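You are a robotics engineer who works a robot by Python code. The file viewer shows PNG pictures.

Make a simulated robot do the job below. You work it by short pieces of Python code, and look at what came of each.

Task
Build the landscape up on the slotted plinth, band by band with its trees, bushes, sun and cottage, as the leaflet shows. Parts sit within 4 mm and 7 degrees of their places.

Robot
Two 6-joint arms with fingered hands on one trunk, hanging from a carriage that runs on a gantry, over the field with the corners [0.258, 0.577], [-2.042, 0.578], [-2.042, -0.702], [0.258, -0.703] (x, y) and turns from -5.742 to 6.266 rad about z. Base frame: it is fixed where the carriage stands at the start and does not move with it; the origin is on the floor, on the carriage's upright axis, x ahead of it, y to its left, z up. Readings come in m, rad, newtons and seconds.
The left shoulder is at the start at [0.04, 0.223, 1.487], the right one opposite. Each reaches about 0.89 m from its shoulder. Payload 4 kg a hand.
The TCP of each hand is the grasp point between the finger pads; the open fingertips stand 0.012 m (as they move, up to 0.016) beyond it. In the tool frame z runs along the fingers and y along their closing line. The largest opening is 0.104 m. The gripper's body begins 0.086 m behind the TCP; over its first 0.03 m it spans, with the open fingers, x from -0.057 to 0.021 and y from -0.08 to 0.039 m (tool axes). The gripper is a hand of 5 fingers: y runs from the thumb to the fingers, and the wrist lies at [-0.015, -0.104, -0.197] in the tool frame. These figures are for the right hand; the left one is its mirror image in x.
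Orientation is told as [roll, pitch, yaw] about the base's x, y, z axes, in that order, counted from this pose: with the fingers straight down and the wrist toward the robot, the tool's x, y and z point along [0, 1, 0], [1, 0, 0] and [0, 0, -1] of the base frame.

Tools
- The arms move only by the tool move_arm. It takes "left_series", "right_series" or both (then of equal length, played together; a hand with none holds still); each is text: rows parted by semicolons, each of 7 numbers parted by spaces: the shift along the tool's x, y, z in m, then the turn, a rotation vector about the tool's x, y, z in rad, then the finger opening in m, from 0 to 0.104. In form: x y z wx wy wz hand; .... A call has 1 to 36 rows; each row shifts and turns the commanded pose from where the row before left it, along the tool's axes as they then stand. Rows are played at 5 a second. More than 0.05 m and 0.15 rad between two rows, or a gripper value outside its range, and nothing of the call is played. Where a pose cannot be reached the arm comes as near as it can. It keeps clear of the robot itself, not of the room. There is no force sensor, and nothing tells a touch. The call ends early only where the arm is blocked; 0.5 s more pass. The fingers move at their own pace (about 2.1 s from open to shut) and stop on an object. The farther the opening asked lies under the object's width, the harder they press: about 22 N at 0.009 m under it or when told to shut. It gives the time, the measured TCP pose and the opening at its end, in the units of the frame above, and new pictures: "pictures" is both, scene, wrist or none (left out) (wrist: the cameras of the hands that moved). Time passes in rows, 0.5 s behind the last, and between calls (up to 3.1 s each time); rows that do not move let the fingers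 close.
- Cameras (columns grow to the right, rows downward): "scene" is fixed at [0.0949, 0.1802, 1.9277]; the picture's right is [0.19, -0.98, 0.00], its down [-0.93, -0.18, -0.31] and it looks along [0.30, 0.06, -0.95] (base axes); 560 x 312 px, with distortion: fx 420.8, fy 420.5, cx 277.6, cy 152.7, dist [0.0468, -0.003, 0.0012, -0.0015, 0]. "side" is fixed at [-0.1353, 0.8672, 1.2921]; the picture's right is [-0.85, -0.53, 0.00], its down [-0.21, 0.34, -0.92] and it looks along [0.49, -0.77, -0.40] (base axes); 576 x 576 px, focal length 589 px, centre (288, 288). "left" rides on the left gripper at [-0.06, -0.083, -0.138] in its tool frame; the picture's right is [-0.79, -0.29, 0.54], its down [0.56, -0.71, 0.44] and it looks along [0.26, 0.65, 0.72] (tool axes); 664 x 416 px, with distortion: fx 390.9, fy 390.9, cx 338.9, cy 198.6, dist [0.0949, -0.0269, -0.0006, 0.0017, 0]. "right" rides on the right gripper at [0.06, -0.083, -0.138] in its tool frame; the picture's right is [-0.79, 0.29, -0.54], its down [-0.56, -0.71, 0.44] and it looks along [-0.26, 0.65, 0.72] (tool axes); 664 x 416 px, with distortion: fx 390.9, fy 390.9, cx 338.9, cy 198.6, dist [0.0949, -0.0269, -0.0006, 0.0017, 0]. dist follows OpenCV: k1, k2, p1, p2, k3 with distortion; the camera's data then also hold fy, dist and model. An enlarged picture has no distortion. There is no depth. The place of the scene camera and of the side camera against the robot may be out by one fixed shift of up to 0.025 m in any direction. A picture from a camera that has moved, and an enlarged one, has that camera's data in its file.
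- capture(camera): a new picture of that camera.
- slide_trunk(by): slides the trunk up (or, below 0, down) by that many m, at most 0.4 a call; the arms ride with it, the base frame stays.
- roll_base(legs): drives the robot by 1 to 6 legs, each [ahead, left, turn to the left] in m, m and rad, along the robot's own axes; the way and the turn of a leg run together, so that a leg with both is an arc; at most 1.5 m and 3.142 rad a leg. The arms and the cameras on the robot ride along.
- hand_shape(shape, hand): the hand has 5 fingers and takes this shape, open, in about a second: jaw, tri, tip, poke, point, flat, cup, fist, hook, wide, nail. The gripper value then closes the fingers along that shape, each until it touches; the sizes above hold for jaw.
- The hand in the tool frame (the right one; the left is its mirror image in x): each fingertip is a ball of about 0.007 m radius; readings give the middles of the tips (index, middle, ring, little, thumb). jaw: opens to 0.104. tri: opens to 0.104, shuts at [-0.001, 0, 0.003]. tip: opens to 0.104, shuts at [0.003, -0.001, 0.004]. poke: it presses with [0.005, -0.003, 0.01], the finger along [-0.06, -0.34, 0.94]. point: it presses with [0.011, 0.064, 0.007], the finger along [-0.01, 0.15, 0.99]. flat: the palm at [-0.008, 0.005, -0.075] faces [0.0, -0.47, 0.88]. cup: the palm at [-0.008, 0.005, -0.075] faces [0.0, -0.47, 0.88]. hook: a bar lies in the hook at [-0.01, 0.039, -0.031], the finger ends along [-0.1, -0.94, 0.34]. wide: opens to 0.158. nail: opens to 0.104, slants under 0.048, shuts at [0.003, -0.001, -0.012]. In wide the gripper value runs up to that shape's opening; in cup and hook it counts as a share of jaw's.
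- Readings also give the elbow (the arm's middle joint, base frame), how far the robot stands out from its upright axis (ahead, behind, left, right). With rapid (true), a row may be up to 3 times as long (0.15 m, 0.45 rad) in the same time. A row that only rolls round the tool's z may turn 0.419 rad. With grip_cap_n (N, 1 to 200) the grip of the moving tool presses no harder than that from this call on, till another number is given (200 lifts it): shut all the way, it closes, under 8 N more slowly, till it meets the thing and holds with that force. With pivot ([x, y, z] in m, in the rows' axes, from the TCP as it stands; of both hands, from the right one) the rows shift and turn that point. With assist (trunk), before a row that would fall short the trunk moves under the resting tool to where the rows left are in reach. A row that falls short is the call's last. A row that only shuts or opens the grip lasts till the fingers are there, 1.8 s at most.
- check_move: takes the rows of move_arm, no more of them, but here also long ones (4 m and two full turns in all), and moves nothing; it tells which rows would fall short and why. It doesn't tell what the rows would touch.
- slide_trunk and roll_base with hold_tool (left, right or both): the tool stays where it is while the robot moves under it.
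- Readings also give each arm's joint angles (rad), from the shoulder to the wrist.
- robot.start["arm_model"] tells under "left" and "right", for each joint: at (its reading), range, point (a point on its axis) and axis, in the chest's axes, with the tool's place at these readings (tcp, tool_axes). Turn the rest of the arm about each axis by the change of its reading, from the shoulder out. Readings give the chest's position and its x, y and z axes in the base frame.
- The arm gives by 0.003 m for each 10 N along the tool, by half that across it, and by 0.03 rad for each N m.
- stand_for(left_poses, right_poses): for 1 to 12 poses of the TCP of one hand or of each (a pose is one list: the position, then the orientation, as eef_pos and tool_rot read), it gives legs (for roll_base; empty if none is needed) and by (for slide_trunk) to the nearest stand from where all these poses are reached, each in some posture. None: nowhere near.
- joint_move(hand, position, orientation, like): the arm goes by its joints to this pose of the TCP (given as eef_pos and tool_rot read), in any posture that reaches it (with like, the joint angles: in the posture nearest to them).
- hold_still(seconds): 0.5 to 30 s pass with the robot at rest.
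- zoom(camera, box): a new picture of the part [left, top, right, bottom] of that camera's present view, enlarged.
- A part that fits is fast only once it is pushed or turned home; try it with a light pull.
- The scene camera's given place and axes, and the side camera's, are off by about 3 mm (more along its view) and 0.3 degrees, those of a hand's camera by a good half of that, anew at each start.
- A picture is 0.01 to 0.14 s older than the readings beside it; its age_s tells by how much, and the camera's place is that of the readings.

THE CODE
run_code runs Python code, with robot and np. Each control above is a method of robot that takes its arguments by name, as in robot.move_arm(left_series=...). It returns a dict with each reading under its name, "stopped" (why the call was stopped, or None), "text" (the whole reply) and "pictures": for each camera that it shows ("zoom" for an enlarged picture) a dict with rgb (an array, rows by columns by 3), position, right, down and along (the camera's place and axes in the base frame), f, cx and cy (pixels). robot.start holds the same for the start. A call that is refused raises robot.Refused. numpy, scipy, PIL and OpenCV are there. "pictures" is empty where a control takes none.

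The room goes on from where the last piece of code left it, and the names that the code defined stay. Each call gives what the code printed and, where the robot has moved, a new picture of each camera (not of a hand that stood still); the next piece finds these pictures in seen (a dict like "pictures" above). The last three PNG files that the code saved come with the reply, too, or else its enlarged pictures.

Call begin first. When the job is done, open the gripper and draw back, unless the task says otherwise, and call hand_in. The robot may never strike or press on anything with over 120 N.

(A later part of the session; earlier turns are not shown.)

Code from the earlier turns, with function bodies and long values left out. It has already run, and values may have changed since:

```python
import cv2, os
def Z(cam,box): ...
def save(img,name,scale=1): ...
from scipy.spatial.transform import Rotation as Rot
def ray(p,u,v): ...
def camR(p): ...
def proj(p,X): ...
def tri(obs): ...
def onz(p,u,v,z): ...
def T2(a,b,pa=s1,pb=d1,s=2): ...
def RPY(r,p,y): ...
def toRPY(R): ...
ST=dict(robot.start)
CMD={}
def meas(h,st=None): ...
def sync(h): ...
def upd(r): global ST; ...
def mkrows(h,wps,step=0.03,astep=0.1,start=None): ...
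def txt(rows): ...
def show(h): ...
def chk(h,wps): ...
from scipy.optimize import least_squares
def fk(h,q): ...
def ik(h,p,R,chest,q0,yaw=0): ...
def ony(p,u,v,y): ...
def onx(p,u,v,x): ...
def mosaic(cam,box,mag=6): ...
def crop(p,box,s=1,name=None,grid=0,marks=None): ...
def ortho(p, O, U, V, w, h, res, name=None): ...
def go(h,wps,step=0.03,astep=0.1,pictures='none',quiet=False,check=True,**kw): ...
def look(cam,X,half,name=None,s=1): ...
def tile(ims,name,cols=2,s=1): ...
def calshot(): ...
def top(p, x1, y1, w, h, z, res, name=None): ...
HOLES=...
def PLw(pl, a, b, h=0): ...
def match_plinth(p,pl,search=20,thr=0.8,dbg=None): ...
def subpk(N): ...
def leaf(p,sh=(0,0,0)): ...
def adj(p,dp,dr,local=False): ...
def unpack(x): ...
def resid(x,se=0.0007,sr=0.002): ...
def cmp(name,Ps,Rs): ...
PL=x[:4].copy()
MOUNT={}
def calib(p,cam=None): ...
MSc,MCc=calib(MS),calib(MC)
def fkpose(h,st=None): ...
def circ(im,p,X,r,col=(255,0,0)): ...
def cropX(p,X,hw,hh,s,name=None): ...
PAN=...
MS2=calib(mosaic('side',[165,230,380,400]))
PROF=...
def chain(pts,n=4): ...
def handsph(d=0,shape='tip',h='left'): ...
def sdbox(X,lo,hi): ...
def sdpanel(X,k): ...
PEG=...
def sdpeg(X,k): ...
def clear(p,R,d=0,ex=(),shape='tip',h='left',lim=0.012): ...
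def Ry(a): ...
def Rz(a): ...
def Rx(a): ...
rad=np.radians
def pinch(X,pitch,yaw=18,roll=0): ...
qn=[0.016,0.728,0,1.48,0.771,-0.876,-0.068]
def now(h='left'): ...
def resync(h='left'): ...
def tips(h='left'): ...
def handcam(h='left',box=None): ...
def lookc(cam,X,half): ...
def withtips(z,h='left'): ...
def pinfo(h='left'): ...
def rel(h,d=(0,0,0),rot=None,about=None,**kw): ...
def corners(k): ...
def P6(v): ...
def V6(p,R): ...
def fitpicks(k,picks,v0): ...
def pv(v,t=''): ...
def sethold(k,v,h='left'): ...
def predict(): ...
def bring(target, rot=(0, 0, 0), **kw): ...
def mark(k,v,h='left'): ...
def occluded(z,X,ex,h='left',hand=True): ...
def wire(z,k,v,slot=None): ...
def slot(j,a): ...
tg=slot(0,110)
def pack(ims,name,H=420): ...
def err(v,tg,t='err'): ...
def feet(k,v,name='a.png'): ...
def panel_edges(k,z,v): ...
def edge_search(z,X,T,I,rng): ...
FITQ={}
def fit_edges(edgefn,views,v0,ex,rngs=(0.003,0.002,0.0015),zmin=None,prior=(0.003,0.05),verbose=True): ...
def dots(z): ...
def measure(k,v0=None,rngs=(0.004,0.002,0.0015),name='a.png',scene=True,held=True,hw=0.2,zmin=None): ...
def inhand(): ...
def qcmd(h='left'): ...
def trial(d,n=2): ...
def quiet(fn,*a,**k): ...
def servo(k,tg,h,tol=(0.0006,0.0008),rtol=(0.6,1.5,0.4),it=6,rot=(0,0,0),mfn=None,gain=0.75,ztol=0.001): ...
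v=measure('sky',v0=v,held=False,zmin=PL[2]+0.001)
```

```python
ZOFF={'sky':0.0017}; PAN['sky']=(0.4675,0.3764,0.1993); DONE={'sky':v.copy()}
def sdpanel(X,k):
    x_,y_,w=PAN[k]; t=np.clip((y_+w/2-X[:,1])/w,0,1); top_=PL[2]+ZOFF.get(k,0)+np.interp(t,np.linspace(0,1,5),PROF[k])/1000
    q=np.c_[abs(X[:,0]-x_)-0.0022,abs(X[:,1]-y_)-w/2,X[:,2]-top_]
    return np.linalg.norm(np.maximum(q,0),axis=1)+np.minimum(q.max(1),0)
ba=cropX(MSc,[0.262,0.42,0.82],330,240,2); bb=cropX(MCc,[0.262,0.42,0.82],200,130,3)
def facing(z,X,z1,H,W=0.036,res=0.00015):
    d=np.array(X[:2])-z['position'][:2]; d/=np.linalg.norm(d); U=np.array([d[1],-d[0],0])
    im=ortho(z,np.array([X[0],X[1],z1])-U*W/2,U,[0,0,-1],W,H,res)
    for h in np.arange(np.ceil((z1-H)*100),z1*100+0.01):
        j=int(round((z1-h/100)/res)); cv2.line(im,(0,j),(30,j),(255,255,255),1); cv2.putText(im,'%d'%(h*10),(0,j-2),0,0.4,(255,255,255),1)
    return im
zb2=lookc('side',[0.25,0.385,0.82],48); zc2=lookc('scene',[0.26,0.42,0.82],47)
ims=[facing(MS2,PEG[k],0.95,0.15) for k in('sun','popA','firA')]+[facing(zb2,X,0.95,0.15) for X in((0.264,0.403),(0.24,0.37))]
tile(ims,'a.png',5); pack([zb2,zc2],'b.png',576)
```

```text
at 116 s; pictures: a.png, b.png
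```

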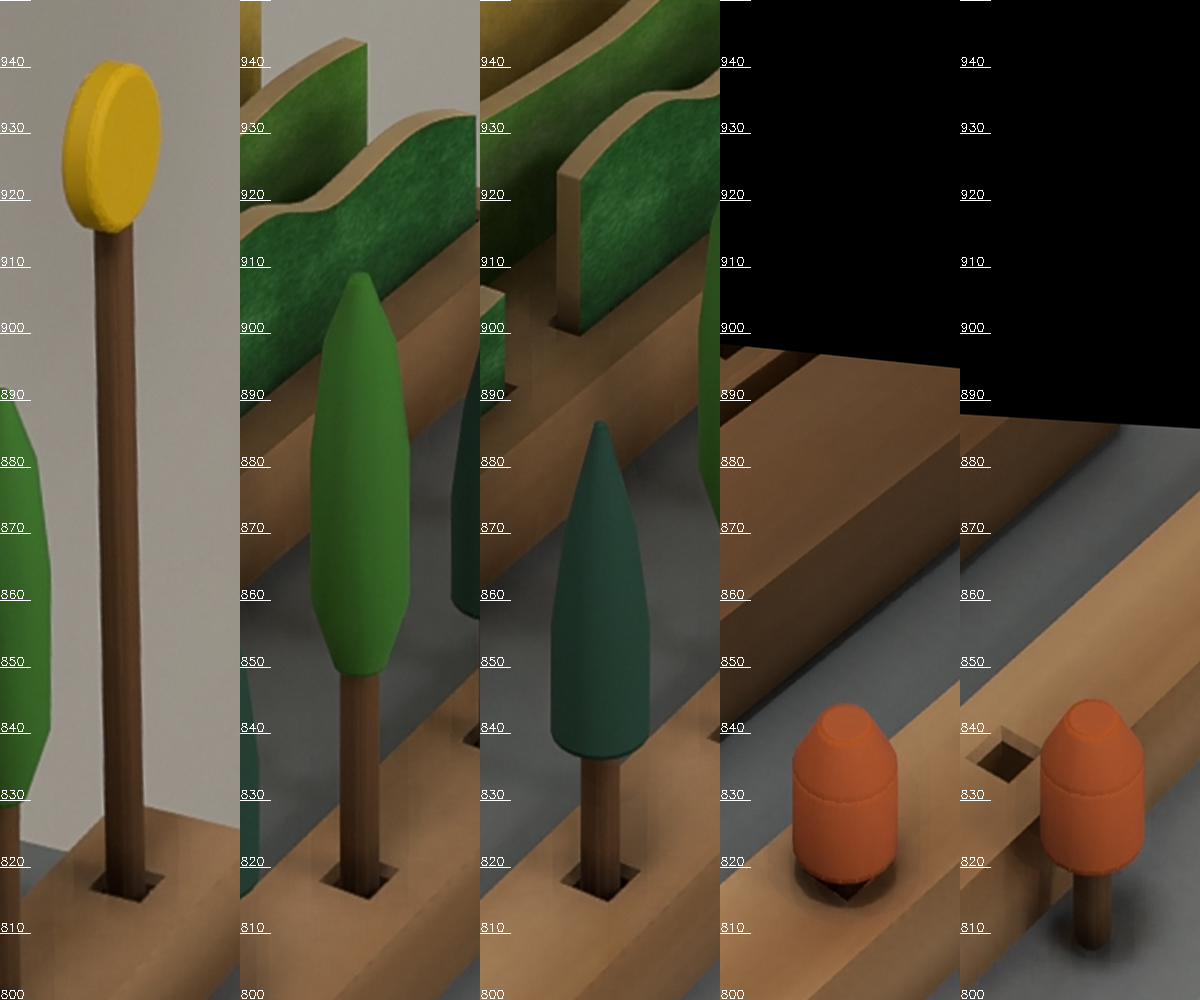

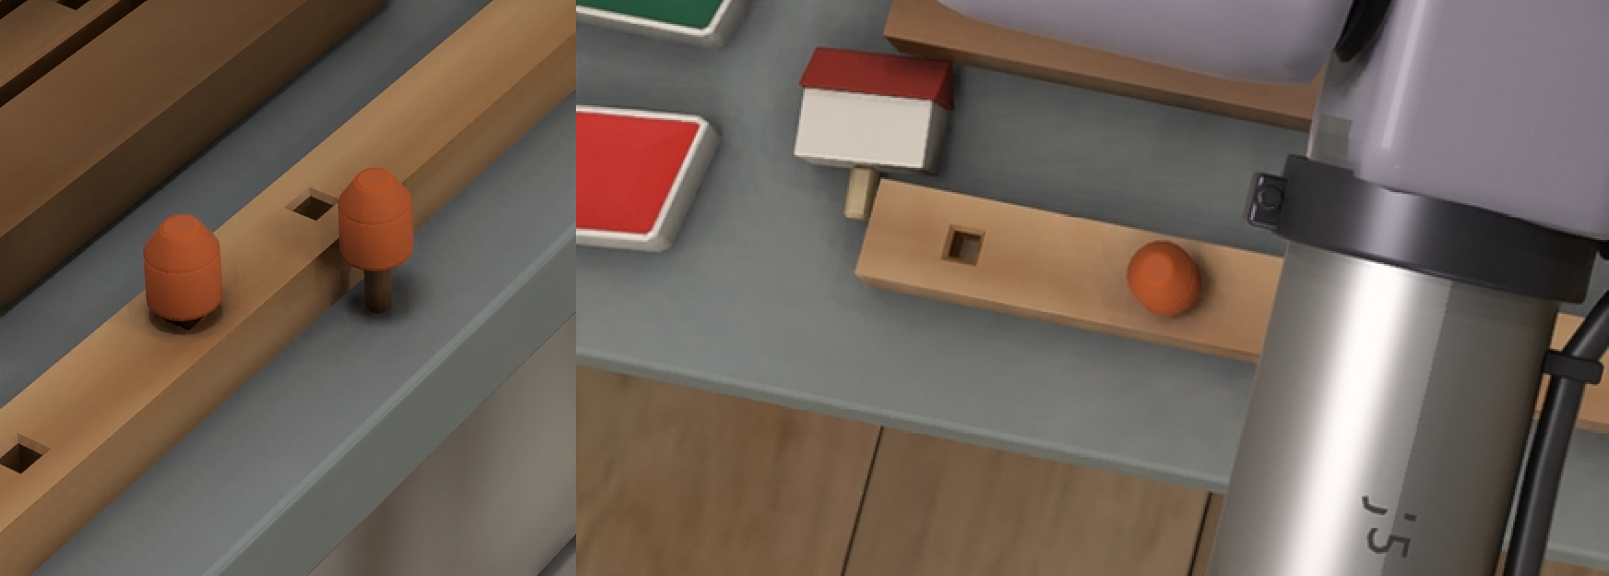

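```python
ZF=0.8075
SHAPE={'pop':[(0,2.95),(42.9,2.95),(43,4),(53,7.5),(74.5,7.5),(90.5,5.4),(100.8,1.5)],'fir':[(0,2.95),(32,2.95),(32.5,7.5),(48.5,7.5),(62.5,5.3),(79,0.9)],'sun':[(0,2.95),(109,2.95),(112,8),(120.5,12),(129,8),(132.5,2)],'bush':[(0,2.95),(15.5,2.95),(16,7.8),(27.5,7.8),(34,3.8)]}
SUNH=0.1205
for k in PEG: PEG[k]=(*PEG[k][:2],ZF,PEG[k][3])
def peg_edges(kind,z,v,foot=True):
    p,R=P6(v); cl=R.T@(np.array(z['position'])-p); S=np.array(SHAPE[kind])/1000; E=[]
    segs=list(zip(S[:-1],S[1:]))
    if kind=='sun': segs=segs[:1]
    def sil(h,r,sl):
        c=cl-[0,0,h]; rho=np.hypot(c[0],c[1]); ca=(r+sl*c[2])/rho
        if abs(ca)>0.95: return []
        a0=np.arctan2(c[1],c[0]); out=[]
        for sg in(-1,1):
            a=a0+sg*np.arccos(ca); e=np.array([np.cos(a),np.sin(a),0]); T=np.array([0,0,1])+sl*e
            out.append((e*r+[0,0,h],T/np.linalg.norm(T),-e))
        return out
    tan_=cl[2]/np.hypot(cl[0],cl[1])
    for si,((h0,r0),(h1,r1)) in enumerate(segs):
        if h1-h0<0.002: continue
        sl=(r1-r0)/(h1-h0)
        if si==0: h1=h1-0.002-(0.004 if kind=='sun' else 0.007)*max(tan_,0)
        for h in np.arange(h0+0.0012,h1-0.0008,0.002 if h1-h0<0.05 else 0.004): E+=sil(h,r0+sl*(h-h0),sl)
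    a0=np.arctan2(cl[1],cl[0])
    def arc(h,r,a_,up):
        for a in a_:
            e=np.array([np.cos(a),np.sin(a),0]); E.append((e*r+[0,0,h],np.array([-e[1],e[0],0]),-e*0.7+[0,0,up*0.7]))
    if foot: arc(0.0003,0.0027,a0+np.array([-0.5,-0.2,0,0.2,0.5]),1)
    if kind in('fir','bush'): arc(S[2,0],S[2,1]-0.0002,a0+np.array([-1.1,-0.9,-0.7,0.7,0.9,1.1]),1)
    if kind=='pop': arc(S[2,0],S[2,1],a0+np.array([-0.3,0,0.3]),1)
    if kind!='sun': arc(S[-1,0],S[-1,1],a0+np.pi+np.array([-0.3,0,0.3]),-1)
    else:
        for a in np.linspace(0,2*np.pi,40,endpoint=False):
            e=np.array([0,np.cos(a),np.sin(a)])
            if e[2]<-0.8: continue
            c=cl-[0,0,SUNH]; c/=np.linalg.norm(c); vis=e@c>0
            xx=-np.sign(c[0])*0.0026 if vis else np.sign(c[0])*0.0026
            E.append((e*0.0118+[xx,0,SUNH],np.array([0,-e[2],e[1]]),-e*0.9-[xx*150,0,0]))
    return np.array([e[0] for e in E]),np.array([e[1] for e in E]),np.array([e[2] for e in E],float)
def pegwire(z,kind,v):
    q=dots(z); p,R=P6(v); X,_,_=peg_edges(kind,z,v)
    for u,w in proj(z,p+X@R.T):
        if abs(u)<5000 and abs(w)<5000: cv2.circle(q['rgb'],(int(u*16),int(w*16)),8,(255,0,0),-1,cv2.LINE_AA,4)
    return q
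def cropto(z,Xs,m=25,s=1):
    uv=proj(z,Xs); lo=uv.min(0)-m; hi=uv.max(0)+m; return crop(z,[lo[0],lo[1],hi[0],hi[1]],s)
def register(pic,verbose=False):
    o=match_plinth(pic,PL,3.5,0.85)
    if len(o)<2: 
        if verbose: print('no registration')
        pic['reg']=0; return pic
    X=np.array([PLw(PL,a,b) for a,b,_,_ in o]); uv=np.array([u for _,_,u,_ in o]); ppm=pic['f']/np.linalg.norm(X-pic['position'],axis=1)/1000
    p0,_=now(pic['cam'])
    def mk(w): return adj(pic,w[:3]+np.cross(w[3:],pic['position']-p0),w[3:])
    f=lambda w: np.r_[w[:3]/0.0012,w[3:]/0.004,((proj(mk(w),X)-uv)/ppm[:,None]/0.2).ravel()]
    s=least_squares(f,np.zeros(6),loss='soft_l1',x_scale=0.001); q=mk(s.x); q['reg']=len(o)
    if verbose: print('reg',len(o),np.round(s.x*1000,1),'rms mm %.2f'%(0.2*np.sqrt(np.mean(s.fun[6:]**2))))
    return q
def measpeg(k,v0=None,rngs=(0.003,0.002,0.0015),name='a.png',held=True,cams=('side','scene','left'),zmin=None,prior=(0.003,0.05),reg=True):
    kind=PEG[k][3]; v0=predict() if v0 is None else np.array(v0,float); p,R=P6(v0); Hh=SHAPE[kind][-1][0]/1000; mid=p+R@[0,0,Hh/2]; views=[]
    for c in cams:
        if c=='side': views.append(lookc('side',mid,max(48,Hh*0.6*589/np.linalg.norm(mid-MSc['position']))))
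        elif c=='scene': views.append(lookc('scene',mid,47))
        else:
            hc=handcam(c,[250,157,664,416]); hc['w']=0.3
            if reg: hc=register(hc,True); hc['w']=1 if hc['reg']>=3 else 0.3
            views.append(hc)
    v=fit_edges(lambda z,v:peg_edges(kind,z,v),views,v0,[k],rngs,zmin=zmin,prior=prior); pv(v,k); p,R=P6(v)
    if name: pack([cropto(pegwire(z,kind,v),[p,p+R@[0,0,Hh]],60 if z['cam']!='scene' else 40) for z in views],name,500)
    if held: mark(k,v)
    return v
vs=measpeg('sun',[0.2648,0.0286,ZF,0.022,0.035,0],held=False,cams=('side','scene'),zmin=0.822); p,R=P6(vs); SC=p+R@[0,0,SUNH]; print('disc centre',SC)
PEG['sun']=(SC[0],SC[1],ZF,'sun')
hs=PLw(PL,*HOLES['sun']); print(hs)
for th in(15,25,35,45):
    print(th,clear(*pinch(SC,th,101),14,ex=['sun']),clear(*pinch(hs+[0,0,SUNH-0.0115],th,101),14))
for ch in([-0.13,-0.176,1.36],[-0.13,-0.30,1.40],[-0.10,-0.33,1.40]):
  for X in(SC,SC+[0,0,0.04],hs+[0,0,0.11]):
    q,e,mg,sv=ik('left',*pinch(X,25,101),ch,qn); print(ch,X,q,'e%.3f m%.2f s%.3f'%(e,mg,sv))
```

```text
edges [75, 59] inliers 90% med 0.08 mm
sun foot mm [264.96  28.9  806.51] rot deg (x,y,z) [1.49 1.92 1.  ]
disc centre [0.269  0.0258 0.9269]
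[0.4543 0.3141 0.8228]
15 {} {'sky': (np.float64(2.2), 'thumb'), 'leaflet': (np.float64(10.2), 'cam')}
25 {} {'sky': (np.float64(2.3), 'thumb')}
35 {} {'sky': (np.float64(2.5), 'thumb')}
45 {} {'sky': (np.float64(2.7), 'thumb')}
[-0.13, -0.176, 1.36] [0.269  0.0258 0.9269] [-0.06   -0.4014  0.      1.8988 -0.8621 -1.5318  1.6966] e0.059 m0.00 s0.091
[-0.13, -0.176, 1.36] [0.269  0.0258 0.9669] [ 0.0135 -0.4014  0.      1.992  -0.8498 -1.6822  1.589 ] e0.067 m0.00 s0.086
[-0.13, -0.176, 1.36] [0.4543 0.3141 0.9328] [ 0.4116  0.244   0.      1.2902 -0.3952 -1.4067  1.8468] e0.000 m0.60 s0.104
[-0.13, -0.3, 1.4] [0.269  0.0258 0.9269] [-0.1651 -0.1916  0.      1.8748 -0.8144 -1.4083  1.8581] e0.000 m0.21 s0.094
[-0.13, -0.3, 1.4] [0.269  0.0258 0.9669] [-0.134  -0.216   0.      1.9795 -0.8277 -1.4985  1.7568] e0.000 m0.19 s0.092
[-0.13, -0.3, 1.4] [0.4543 0.3141 0.9328] [ 0.5198  0.43    0.      0.8846 -0.2392 -1.0829  1.8275] e0.000 m0.83 s0.078
[-0.1, -0.33, 1.4] [0.269  0.0258 0.9269] [-0.2537 -0.0922  0.      1.9636 -0.7192 -1.4243  1.8735] e0.000 m0.31 s0.092
[-0.1, -0.33, 1.4] [0.269  0.0258 0.9669] [-0.2229 -0.1058  0.      2.0727 -0.7238 -1.5272  1.7785] e0.000 m0.30 s0.088
[-0.1, -0.33, 1.4] [0.4543 0.3141 0.9328] [ 0.4339  0.5075  0.      0.9652 -0.1455 -1.0837  1.8094] e0.000 m0.91 s0.083
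at 116 s; pictures: a.png
```

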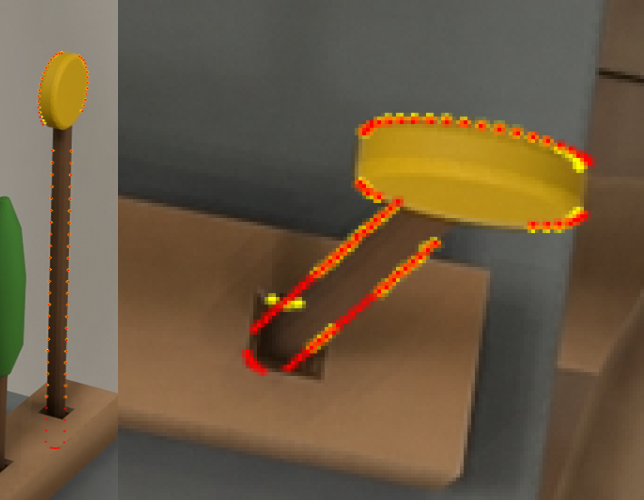

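```python
resync()
p,R=pinch([0.36,0.25,1.03],20,40); go('left',[dict(p=p,R=R,o=0.036)])
upd(robot.roll_base(legs=[[0.02,-0.135,0]],hold_tool='left')); upd(robot.slide_trunk(by=0.03,hold_tool='left')); resync(); print(ST['chest position'])
p1,R=pinch([0.30,0.12,1.02],25,103); p2,_=pinch(SC+[0,0,0.06],25,103); p3,_=pinch(SC+[0,0,0.024],25,103)
go('left',[dict(p=p1,R=R),dict(p=p2),dict(p=p3,step=0.01)]); pinfo(); print(ST['left_fingertips'])
def views3(X,name='a.png',half=(48,110,47),H=420):
    a=withtips(lookc('side',X,half[0])); u,w=proj(a,X)[0]; a=crop(a,[u-170,w-170,u+170,w+170],1.5)
    b=withtips(lookc('left',X,half[1])); c=withtips(lookc('scene',X,half[2])); u,w=proj(c,X)[0]; c=crop(c,[u-90,w-90,u+90,w+90],2)
    pack([a,b,c],name,H)
views3(SC+[0,0,0.01])
```

```text
left t=118.1 pos [0.3537 0.2492 1.033 ] rpy [-0.232 -0.268  0.73 ] open 0.0368 | meas-cmd mm [-3.4 -3.1  0.6] mrad [ 0.4 -3.6  0.5]
[-0.1185, -0.2794, 1.3883]
left hand would fall short: row 15, 16 (row 15: the arm would meet the robot's body; short by 0.006 m and 0.0 rad; another posture of the arm reaches the last pose; with assist the robot looks for a place from which the rows are in reach)
left fingertips at the last pose, as now bent (base frame): [[0.27, 0.05, 0.951], [0.238, 0.018, 0.992], [0.221, 0.011, 0.993], [0.204, 0.005, 0.993], [0.272, -0.001, 0.953]]
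Traceback (most recent call last):
  File "code47", line 5, in <module>
    go('left',[dict(p=p1,R=R),dict(p=p2),dict(p=p3,step=0.01)]); pinfo(); print(ST['left_fingertips'])
    ~~^^^^^^^^^^^^^^^^^^^^^^^^^^^^^^^^^^^^^^^^^^^^^^^^^^^^^^^^^
  File "code12", line 11, in go
    raise RuntimeError('would fall short')
RuntimeError: would fall short
at 122 s; pictures: scene, right, left, side
```

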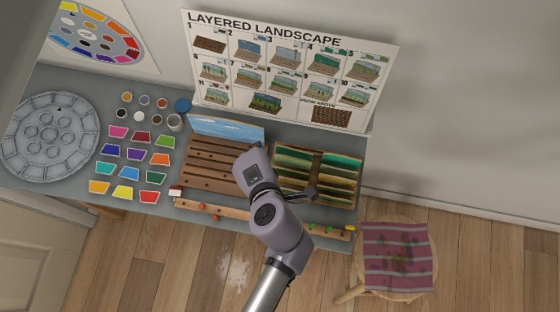

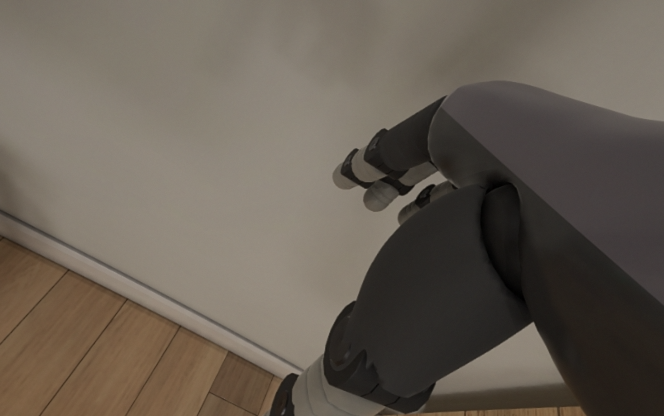

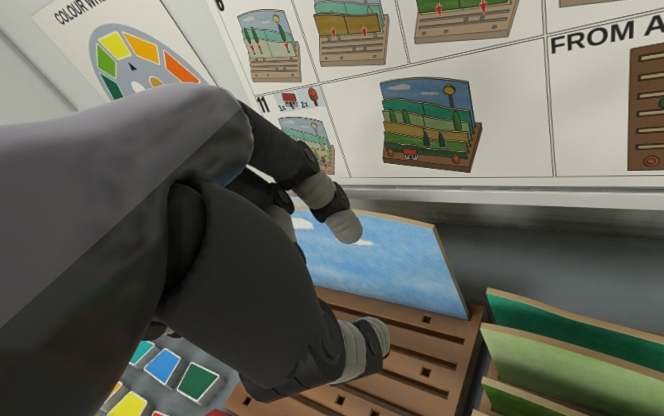

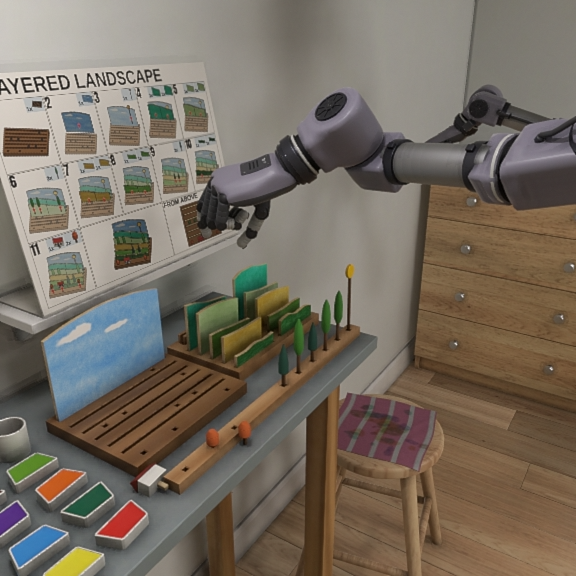

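```python
upd(robot.roll_base(legs=[[0.0,-0.06,0]])); resync(); print(ST['chest position'],ST['left_joint angles'])
p1,R=pinch([0.30,0.12,1.02],25,103); p2,_=pinch(SC+[0,0,0.06],25,103); p3,_=pinch(SC+[0,0,0.024],25,103)
chk('left',[dict(p=p1,R=R),dict(p=p2),dict(p=pinch(SC,25,103)[0]),dict(p=pinch(hs+[0,0,0.16],25,103)[0]),dict(p=pinch(hs+[0,0,0.10],25,103)[0])])
go('left',[dict(p=p1,R=R),dict(p=p2),dict(p=p3,step=0.01)]); pinfo(); print(ST['left_fingertips'])
def views3(X,name='a.png',half=(48,110,47),H=420):
    a=withtips(lookc('side',X,half[0])); u,w=proj(a,X)[0]; a=crop(a,[u-170,w-170,u+170,w+170],1.5)
    b=withtips(lookc('left',X,half[1])); c=withtips(lookc('scene',X,half[2])); u,w=proj(c,X)[0]; c=crop(c,[u-90,w-90,u+90,w+90],2)
    pack([a,b,c],name,H)
views3(SC+[0,0,0.01])
```

```text
[-0.1193, -0.3406, 1.3892] [-0.335, 0.958, 0.0, 1.95, 0.056, -0.911, 1.433]
every row is in reach
left fingertips at the last pose, as now bent (base frame): [[0.455, 0.339, 0.923], [0.423, 0.308, 0.964], [0.406, 0.3, 0.965], [0.39, 0.295, 0.965], [0.457, 0.289, 0.925]]
left t=127.8 pos [0.2639 0.0256 0.953 ] rpy [-0.43   0.093  1.773] open 0.0368 | meas-cmd mm [-1.1  0.4  0.3] mrad [ 2.9 -3.  -3.7]
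pinch centre [269.5119  25.7052 950.4662] line [-2.8498 51.4097 -2.0547] len 51.5 yaw 93.2 elev -2.3
[[-0.0081, 0.0243, 0.0042], [0.0097, -0.0039, -0.0474], [0.0259, -0.0078, -0.055], [0.0419, -0.0107, -0.0628], [-0.0001, -0.0266, 0.0035]]
at 128 s; pictures: scene, right, left, side, a.png
```

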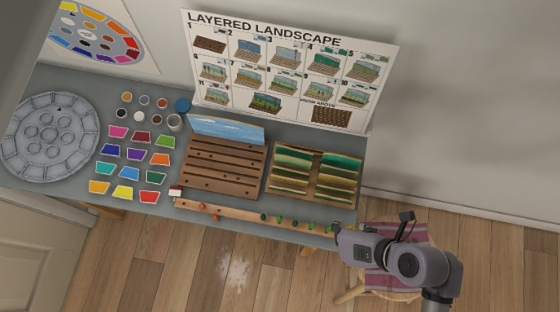

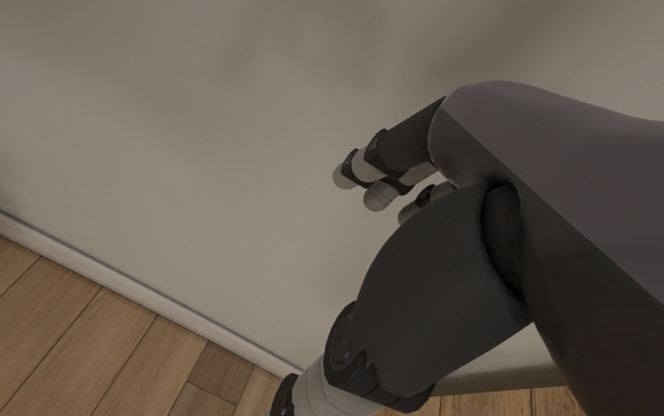

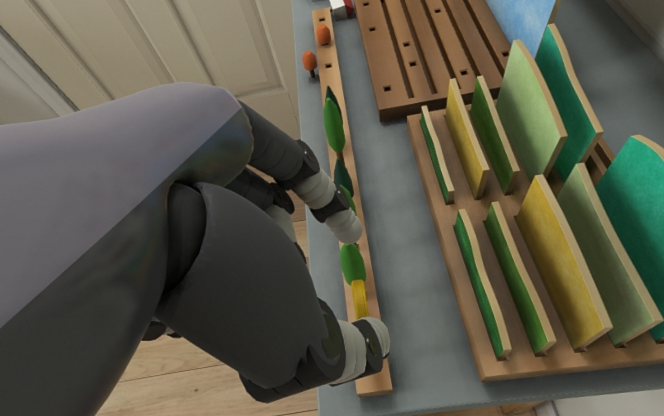

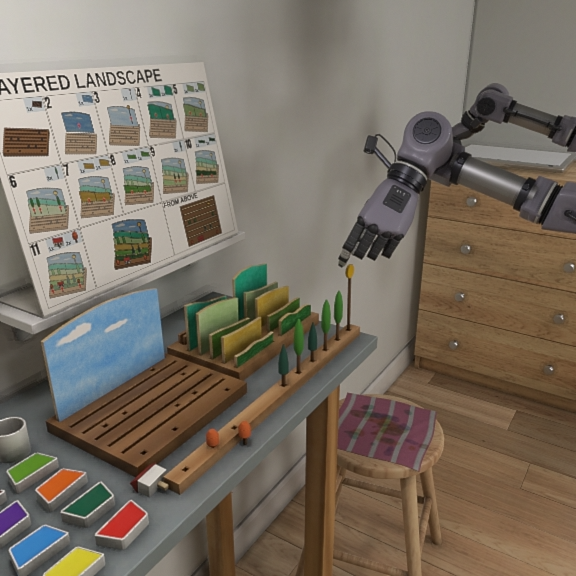

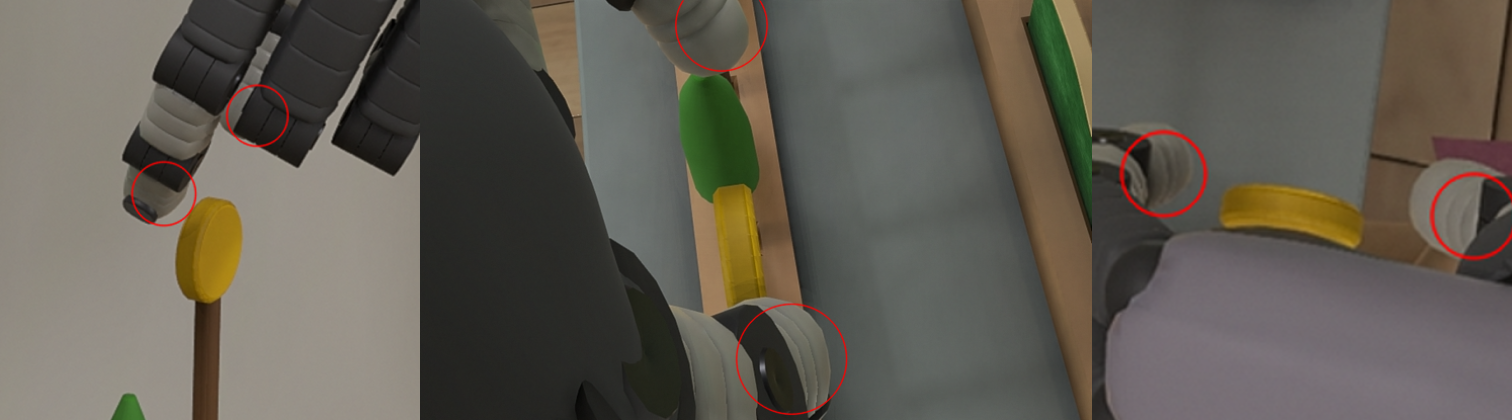

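```python
go('left',rel('left',(-0.001,-0.0013,-0.0235),step=0.006)); pinfo()
views3(SC)
```

```text
left t=129.0 pos [0.2628 0.025  0.932 ] rpy [-0.43   0.093  1.773] open 0.0368 | meas-cmd mm [-1.2  1.1  2.8] mrad [ 2.9 -3.  -3.7]
pinch centre [267.7408  24.406  929.0908] line [-2.8091 51.4124 -2.0437] len 51.5 yaw 93.1 elev -2.3
at 129 s; pictures: scene, left, side, a.png
```

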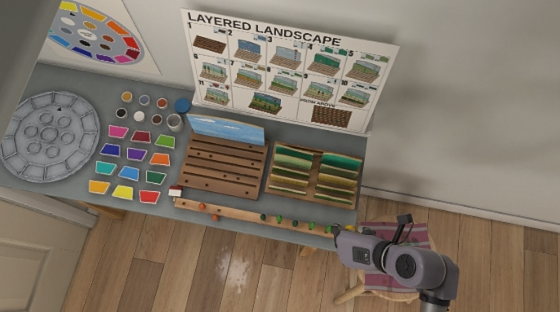

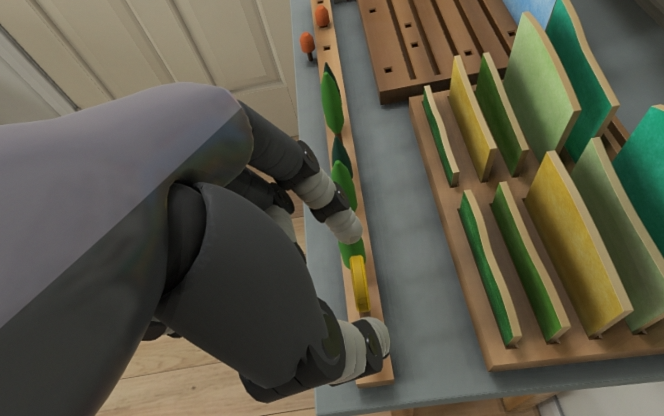

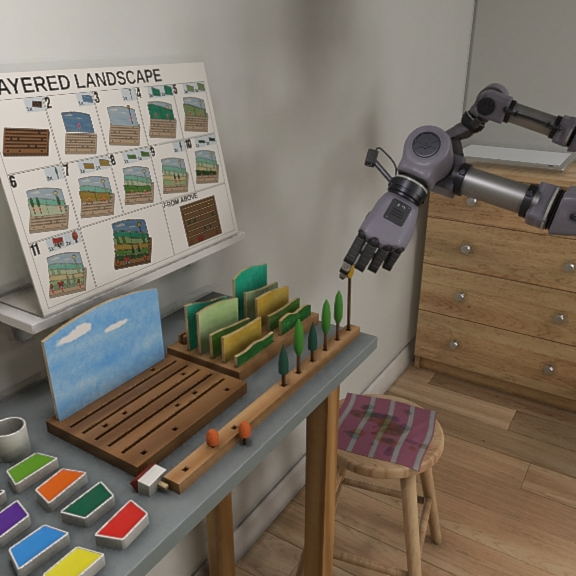

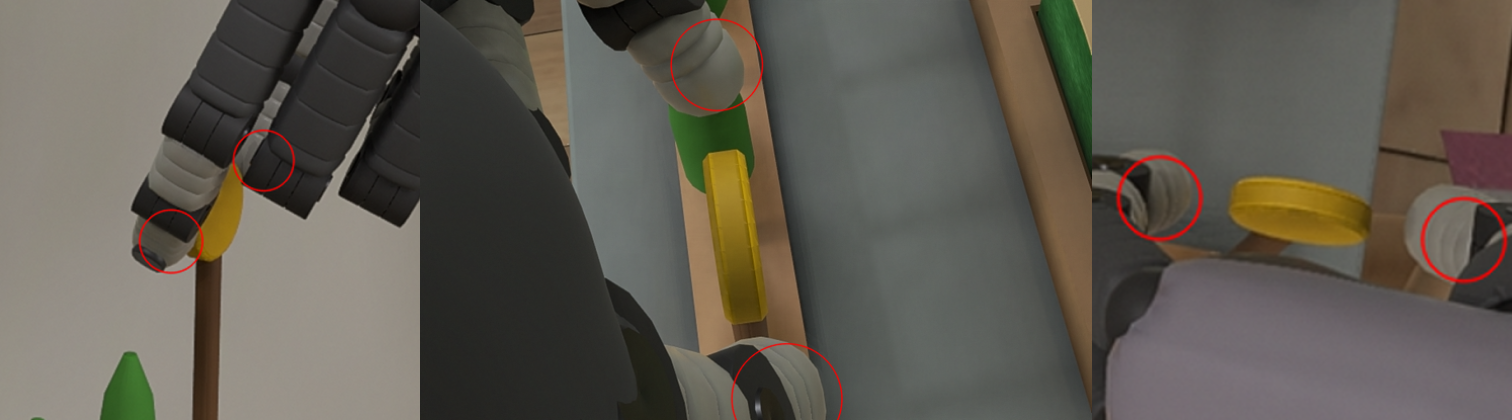

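```python
go('left',rel('left',(0,0,-0.0015),n=2))
go('left',[dict(o=0.0,n=3)],grip_cap_n=7); pinfo(); print(ST['left_fingertips'])
v=measpeg('sun',vs,name=None,zmin=0.822,reg=False)
go('left',rel('left',(0.0007,-0.0005,0.025),step=0.004)); pinfo()
v=measpeg('sun',reg=False,name='b.png'); p,R=P6(v); views3(p+R@[0,0,SUNH])
```

```text
left t=129.8 pos [0.263  0.0232 0.9272] rpy [-0.43   0.093  1.773] open 0.0368 | meas-cmd mm [-1.  -0.7 -0.5] mrad [ 2.9 -3.  -3.7]
left t=131.7 pos [0.2631 0.0232 0.9275] rpy [-0.43   0.093  1.773] open 0.0191 | meas-cmd mm [-0.9 -0.7 -0.2] mrad [ 2.9 -3.  -3.7]
pinch centre [267.9536  21.7797 927.2835] line [ 0.52   34.4509 -1.1298] len 34.5 yaw 89.1 elev -1.9
[[-0.007, 0.0143, 0.0039], [0.0108, -0.0038, -0.0549], [0.0258, -0.007, -0.0624], [0.0417, -0.0099, -0.0676], [0.0006, -0.0193, 0.0026]]
edges [47, 8, 9] inliers 98% med 0.06 mm
sun foot mm [263.28  31.97 807.11] rot deg (x,y,z) [ 3.9   2.9  -2.67]
left t=133.6 pos [0.2653 0.0238 0.9526] rpy [-0.43   0.094  1.774] open 0.019 | meas-cmd mm [ 0.6  0.4 -0.1] mrad [ 1.9 -3.2 -2.7]
pinch centre [268.9409  22.2808 951.0151] line [ 0.5074 34.4507 -1.1416] len 34.5 yaw 89.2 elev -1.9
edges [57, 6, 16] inliers 95% med 0.07 mm
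sun foot mm [264.31  31.31 831.85] rot deg (x,y,z) [ 2.89  2.49 -2.43]
at 134 s; pictures: scene, left, side, b.png, a.png
```

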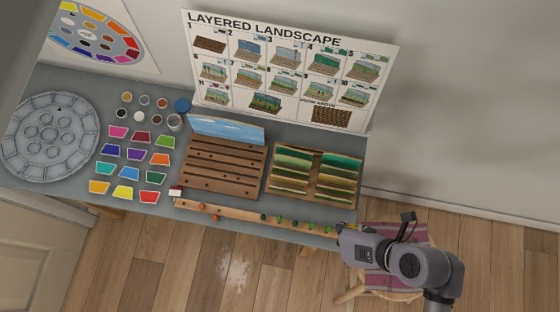

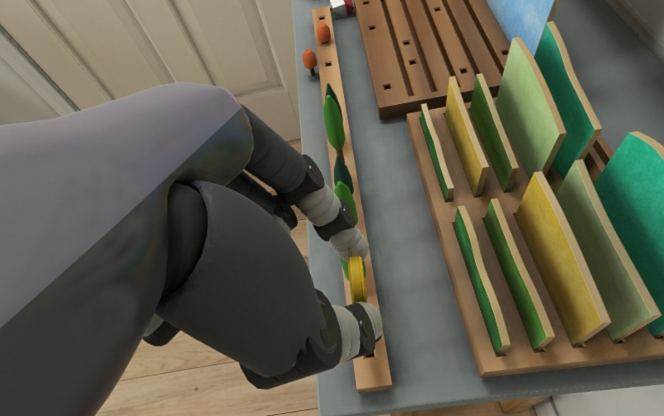

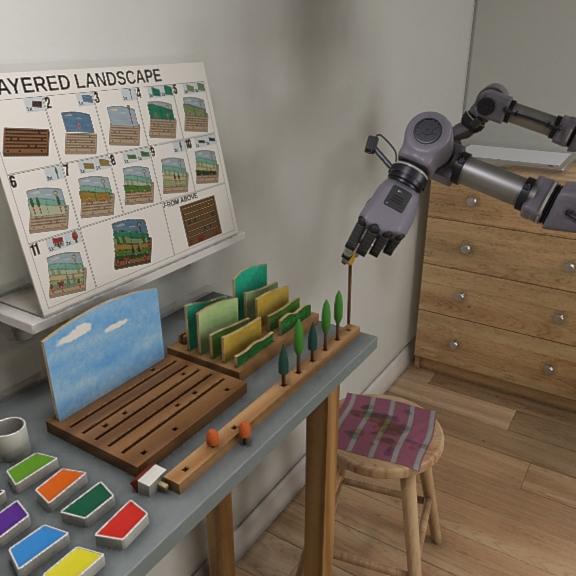

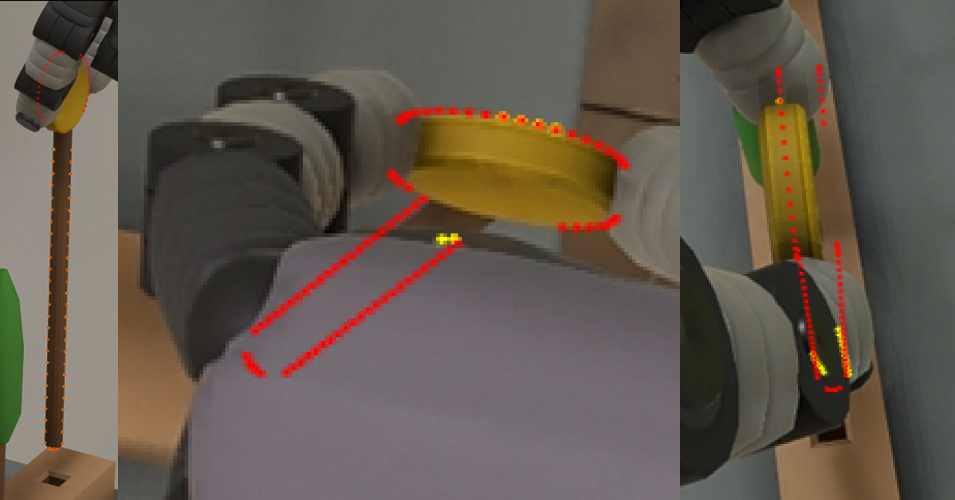

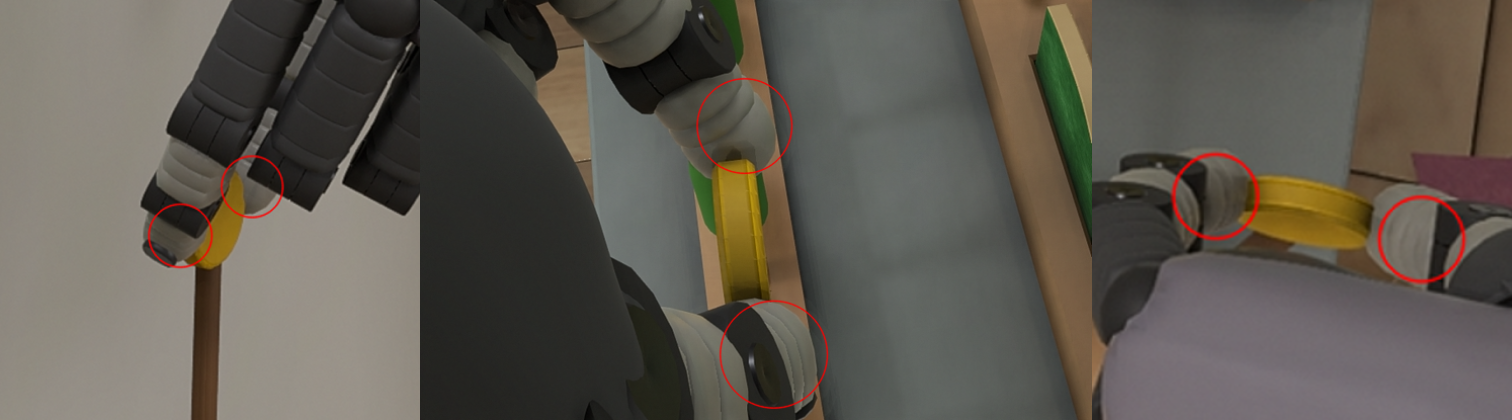

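```python
OFF=np.array([0.0006,0.0018,0.0]); MOUNT['left']=(np.array([-0.0603,-0.0840,-0.1379]),MOUNT['left'][1])
def now(h='left'):
    a,B=fkpose(h); p,R=meas(h)
    return 0.6*a+0.4*p+OFF, Rot.from_rotvec(0.3*Rot.from_matrix(R@B.T).as_rotvec()).as_matrix()@B
def sync(h): resync(h)
CMD['left']['p']=CMD['left']['p']+OFF
mark('sun',v)
THUMBPOLY=np.array([(0,125),(150,85),(240,90),(320,170),(372,250),(360,275),(392,315),(388,365),(340,400),(240,416),(0,416)],np.float32)
_occ0=occluded
def occluded(z,X,ex,h='left',hand=True):
    if z['cam']==h:
        occ=_occ0(z,X,ex,h,False); c=(X-z['position'])@camR(z); uv=c[:,:2]/c[:,2:]*390.9+[338.4,198.1]
        return occ|np.array([cv2.pointPolygonTest(THUMBPOLY,(float(u),float(w)),False)>0 for u,w in uv])
    return _occ0(z,X,ex,h,hand)
go('left',[rel('left',(0,0,0.11),step=0.015),rel('left',(0.07,0.13,0.11),step=0.025)])
R_up=CMD['left']['R'].copy(); p_up=CMD['left']['p'].copy()
go('left',rel('left',rot=Ry(-rad(30)),astep=0.08))
v=measpeg('sun',reg=False,name='b.png',cams=('side','scene'),rngs=(0.004,0.002,0.0015)); inhand()
```

```text
left t=136.8 pos [0.3358 0.155  1.0645] rpy [-0.427  0.096  1.776] open 0.0181 | meas-cmd mm [ 0.5 -0.2  1.8] mrad [-0.7 -0.7 -1. ]
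left t=138.6 pos [0.3358 0.1529 1.0599] rpy [-0.95   0.188  1.701] open 0.0181 | meas-cmd mm [ 0.8 -2.3 -0.5] mrad [-2.4 -2.6 -1. ]
edges [57, 48] inliers 100% med 0.03 mm
sun foot mm [396.74 156.59 955.07] rot deg (x,y,z) [  6.32 -27.   -12.15]
   in hand [ 49.7  13.2 110.1] [ 175.24  -27.15 -154.84]
at 139 s; pictures: scene, left, side, b.png
```

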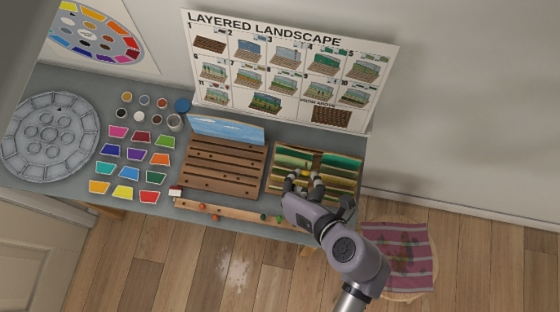

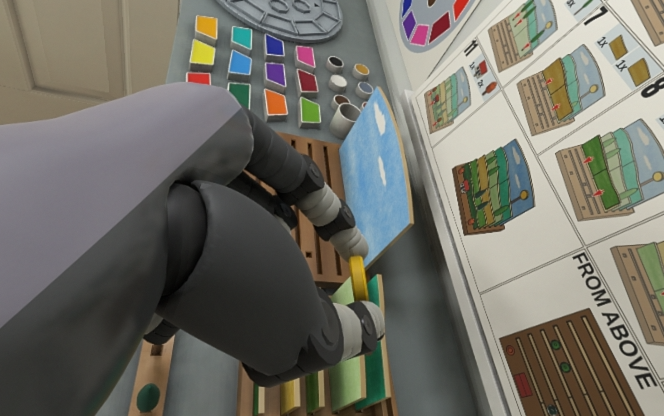

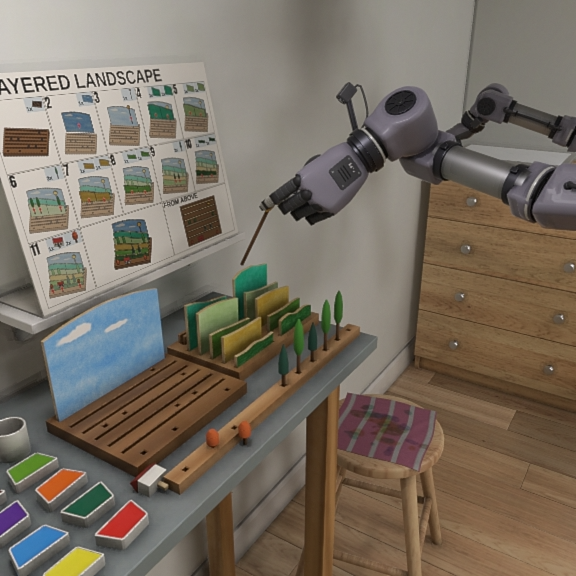

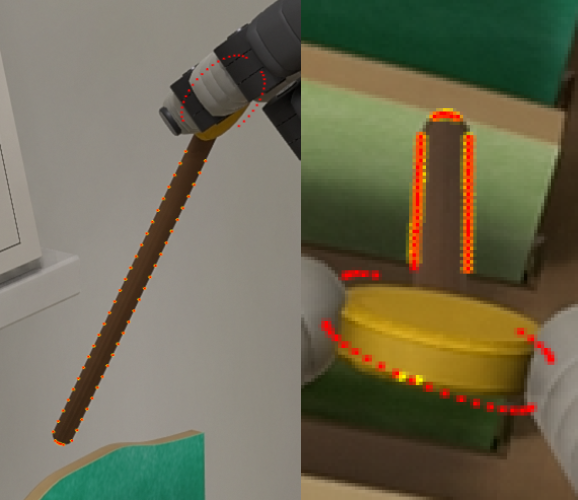

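```python
p,R=P6(v); zs=lookc('side',p+R@[0,0,0.06],60); zt=lookc('scene',p+R@[0,0,0.06],47)
c1=cropX(zs,p+R@[0,0,0.115],70,70,4); c2=cropX(zs,p,35,70,4); c3=cropX(zt,p+R@[0,0,0.06],55,70,4)
pack([c1,c2,c3],'a.png',560)
```

```text
at 139 s; pictures: a.png
```

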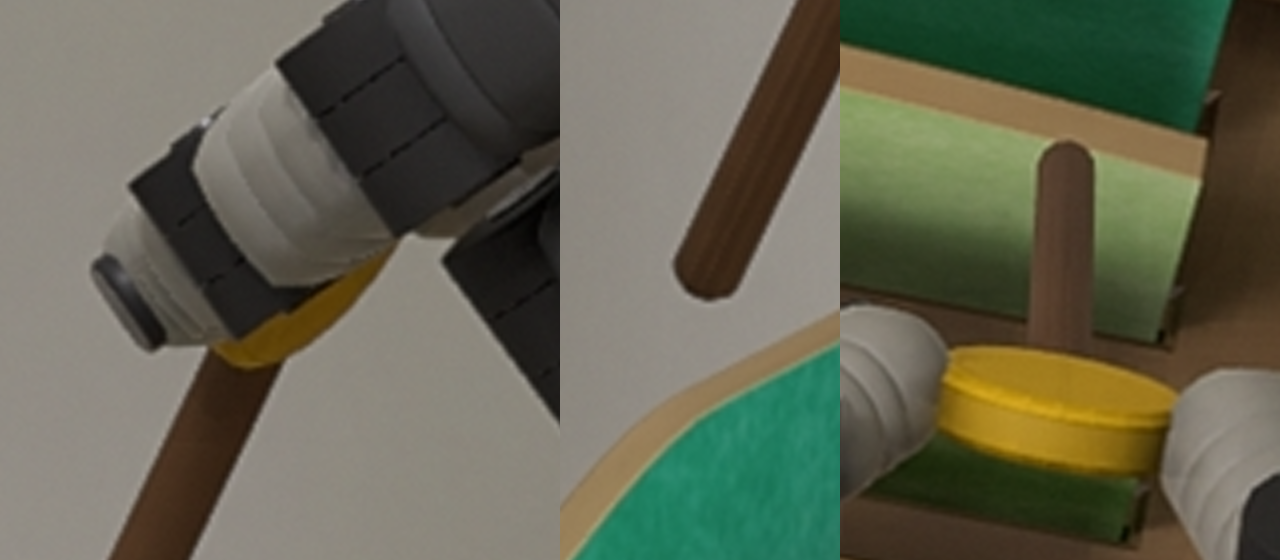

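```python
_occ1=occluded
def occluded(z,X,ex,h='left',hand=True):
    if z.get('nohand'): return _occ0(z,X,ex,h,False)
    return _occ1(z,X,ex,h,hand)
zs['nohand']=zt['nohand']=True
a,B=P6(v); v0=V6(a,B@Rz(rad(9)))
best=None
for Lh in(0.116,0.117,0.118,0.119,0.120):
    SUNH=Lh; SHAPE['sun'][1]=(Lh*1000-11.5,2.95)
    w=fit_edges(lambda z,v:peg_edges('sun',z,v),[zs,zt],v0,['sun'],(0.002,0.0015,0.001),prior=(0.003,0.2)); pv(w,Lh)
    sc_=FITQ['inl']*sum(FITQ['n'])
    if best is None or sc_>best[0]: best=(sc_,Lh,w)
SUNH=best[1]; SHAPE['sun'][1]=(SUNH*1000-11.5,2.95); v=best[2]; mark('sun',v); inhand(); p,R=P6(v); print(SUNH,(p+R@[0,0,SUNH])*1000); pinfo()
pack([cropto(pegwire(z,'sun',v),[p,p+R@[0,0,0.13]],40,3) for z in(zs,zt)],'a.png',500)
```

```text
edges [65, 66] inliers 88% med 0.10 mm
0.116 foot mm [396.79 156.48 955.14] rot deg (x,y,z) [ -0.14 -27.89   1.45]
edges [66, 65] inliers 87% med 0.10 mm
0.117 foot mm [396.75 156.48 955.13] rot deg (x,y,z) [ -0.15 -27.79   1.51]
edges [69, 66] inliers 87% med 0.10 mm
0.118 foot mm [396.69 156.51 955.13] rot deg (x,y,z) [  0.01 -27.69   1.25]
edges [66, 67] inliers 93% med 0.10 mm
0.119 foot mm [396.66 156.55 955.1 ] rot deg (x,y,z) [  0.13 -27.64   1.13]
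edges [65, 66] inliers 93% med 0.10 mm
0.12 foot mm [396.67 156.57 955.08] rot deg (x,y,z) [  0.51 -27.64   0.4 ]
   in hand [ 49.7  13.1 110.1] [-178.71  -27.54 -168.13]
0.119 [ 341.4738  155.1897 1060.5234]
pinch centre [ 340.6474  153.8804 1061.405 ] line [ 0.465  33.6065 -1.1861] len 33.6 yaw 89.2 elev -2.0
at 139 s; pictures: a.png
```

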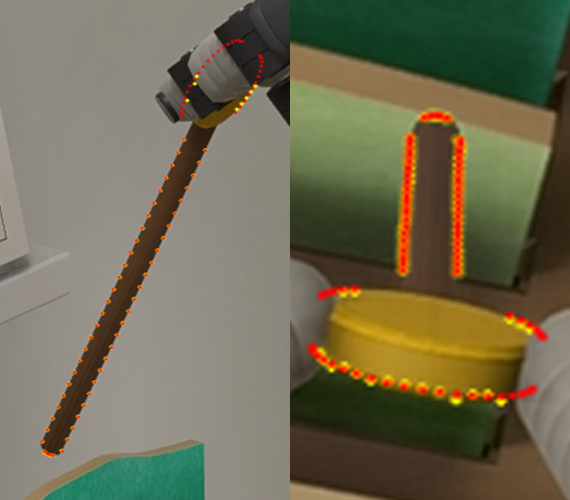

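```python
def pathclear(wps,d=0,ex=(),shape='tip',lim=0.004,h='left'):
    rows,_=mkrows(h,wps,0.004,0.05); p,R=CMD[h]['p'].copy(),CMD[h]['R'].copy(); worst={}
    for r in rows:
        p=p+R@np.array(r[:3]); R=R@Rot.from_rotvec(r[3:6]).as_matrix()
        for k,(dd,n) in clear(p,R,d,ex,shape,h,lim).items():
            if k not in worst or dd<worst[k][0]: worst[k]=(float(dd),n)
    print('path clearance',worst); return worst
U0=(0,0,PL[3])
wps=[bring([0.40,0.20,0.95],U0),bring([0.435,hs[1],0.93],U0,step=0.02),bring([0.445,hs[1],0.85],U0,step=0.015),bring(hs+[0,0,0.008],U0,step=0.006)]
pathclear(wps+[bring(hs+[0,0,-0.012],U0)],8,ex=['sun'])
go('left',wps); pv(predict(),'pred')
v=measpeg('sun',cams=('side','scene'),prior=(0.001,0.004),rngs=(0.002,0.0015,0.001),name='b.png'); err(v,hs)
def footview(kind,v,tgt,name='a.png',cams=('side',)):
    ims=[]
    for c in cams:
        z=lookc(c,v[:3],48 if c!='left' else 60); z=pegwire(z,kind,v); im=z['rgb']
        q=proj(z,[tgt+[a*0.0044,b*0.0044,0] for a,b in((1,1),(1,-1),(-1,-1),(-1,1))])
        for u,w in q: cv2.circle(im,(int(u*16),int(w*16)),12,(0,255,255),-1,cv2.LINE_AA,4)
        ims.append(cropX(z,tgt+[0,0,0.004],60 if c!='left' else 130,60 if c!='left' else 130,3 if c!='left' else 1.4))
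    pack(ims,name,360)
footview('sun',v,hs)
```

```text
path clearance {}
left t=143.4 pos [0.449  0.3125 0.9535] rpy [-0.463  0.112  1.76 ] open 0.0189 | meas-cmd mm [ 0.6 -1.7  0.8] mrad [2.4 2.3 1.5]
pred foot mm [453.69 315.01 832.15] rot deg (x,y,z) [0.3  0.23 0.19]
edges [57, 0] inliers 100% med 0.12 mm
sun foot mm [453.75 312.62 831.8 ] rot deg (x,y,z) [0.28 0.27 0.19]
err mm [-0.51 -1.49  9.  ] deg [0.28 0.27 0.05]
at 143 s; pictures: scene, left, side, b.png, a.png
```

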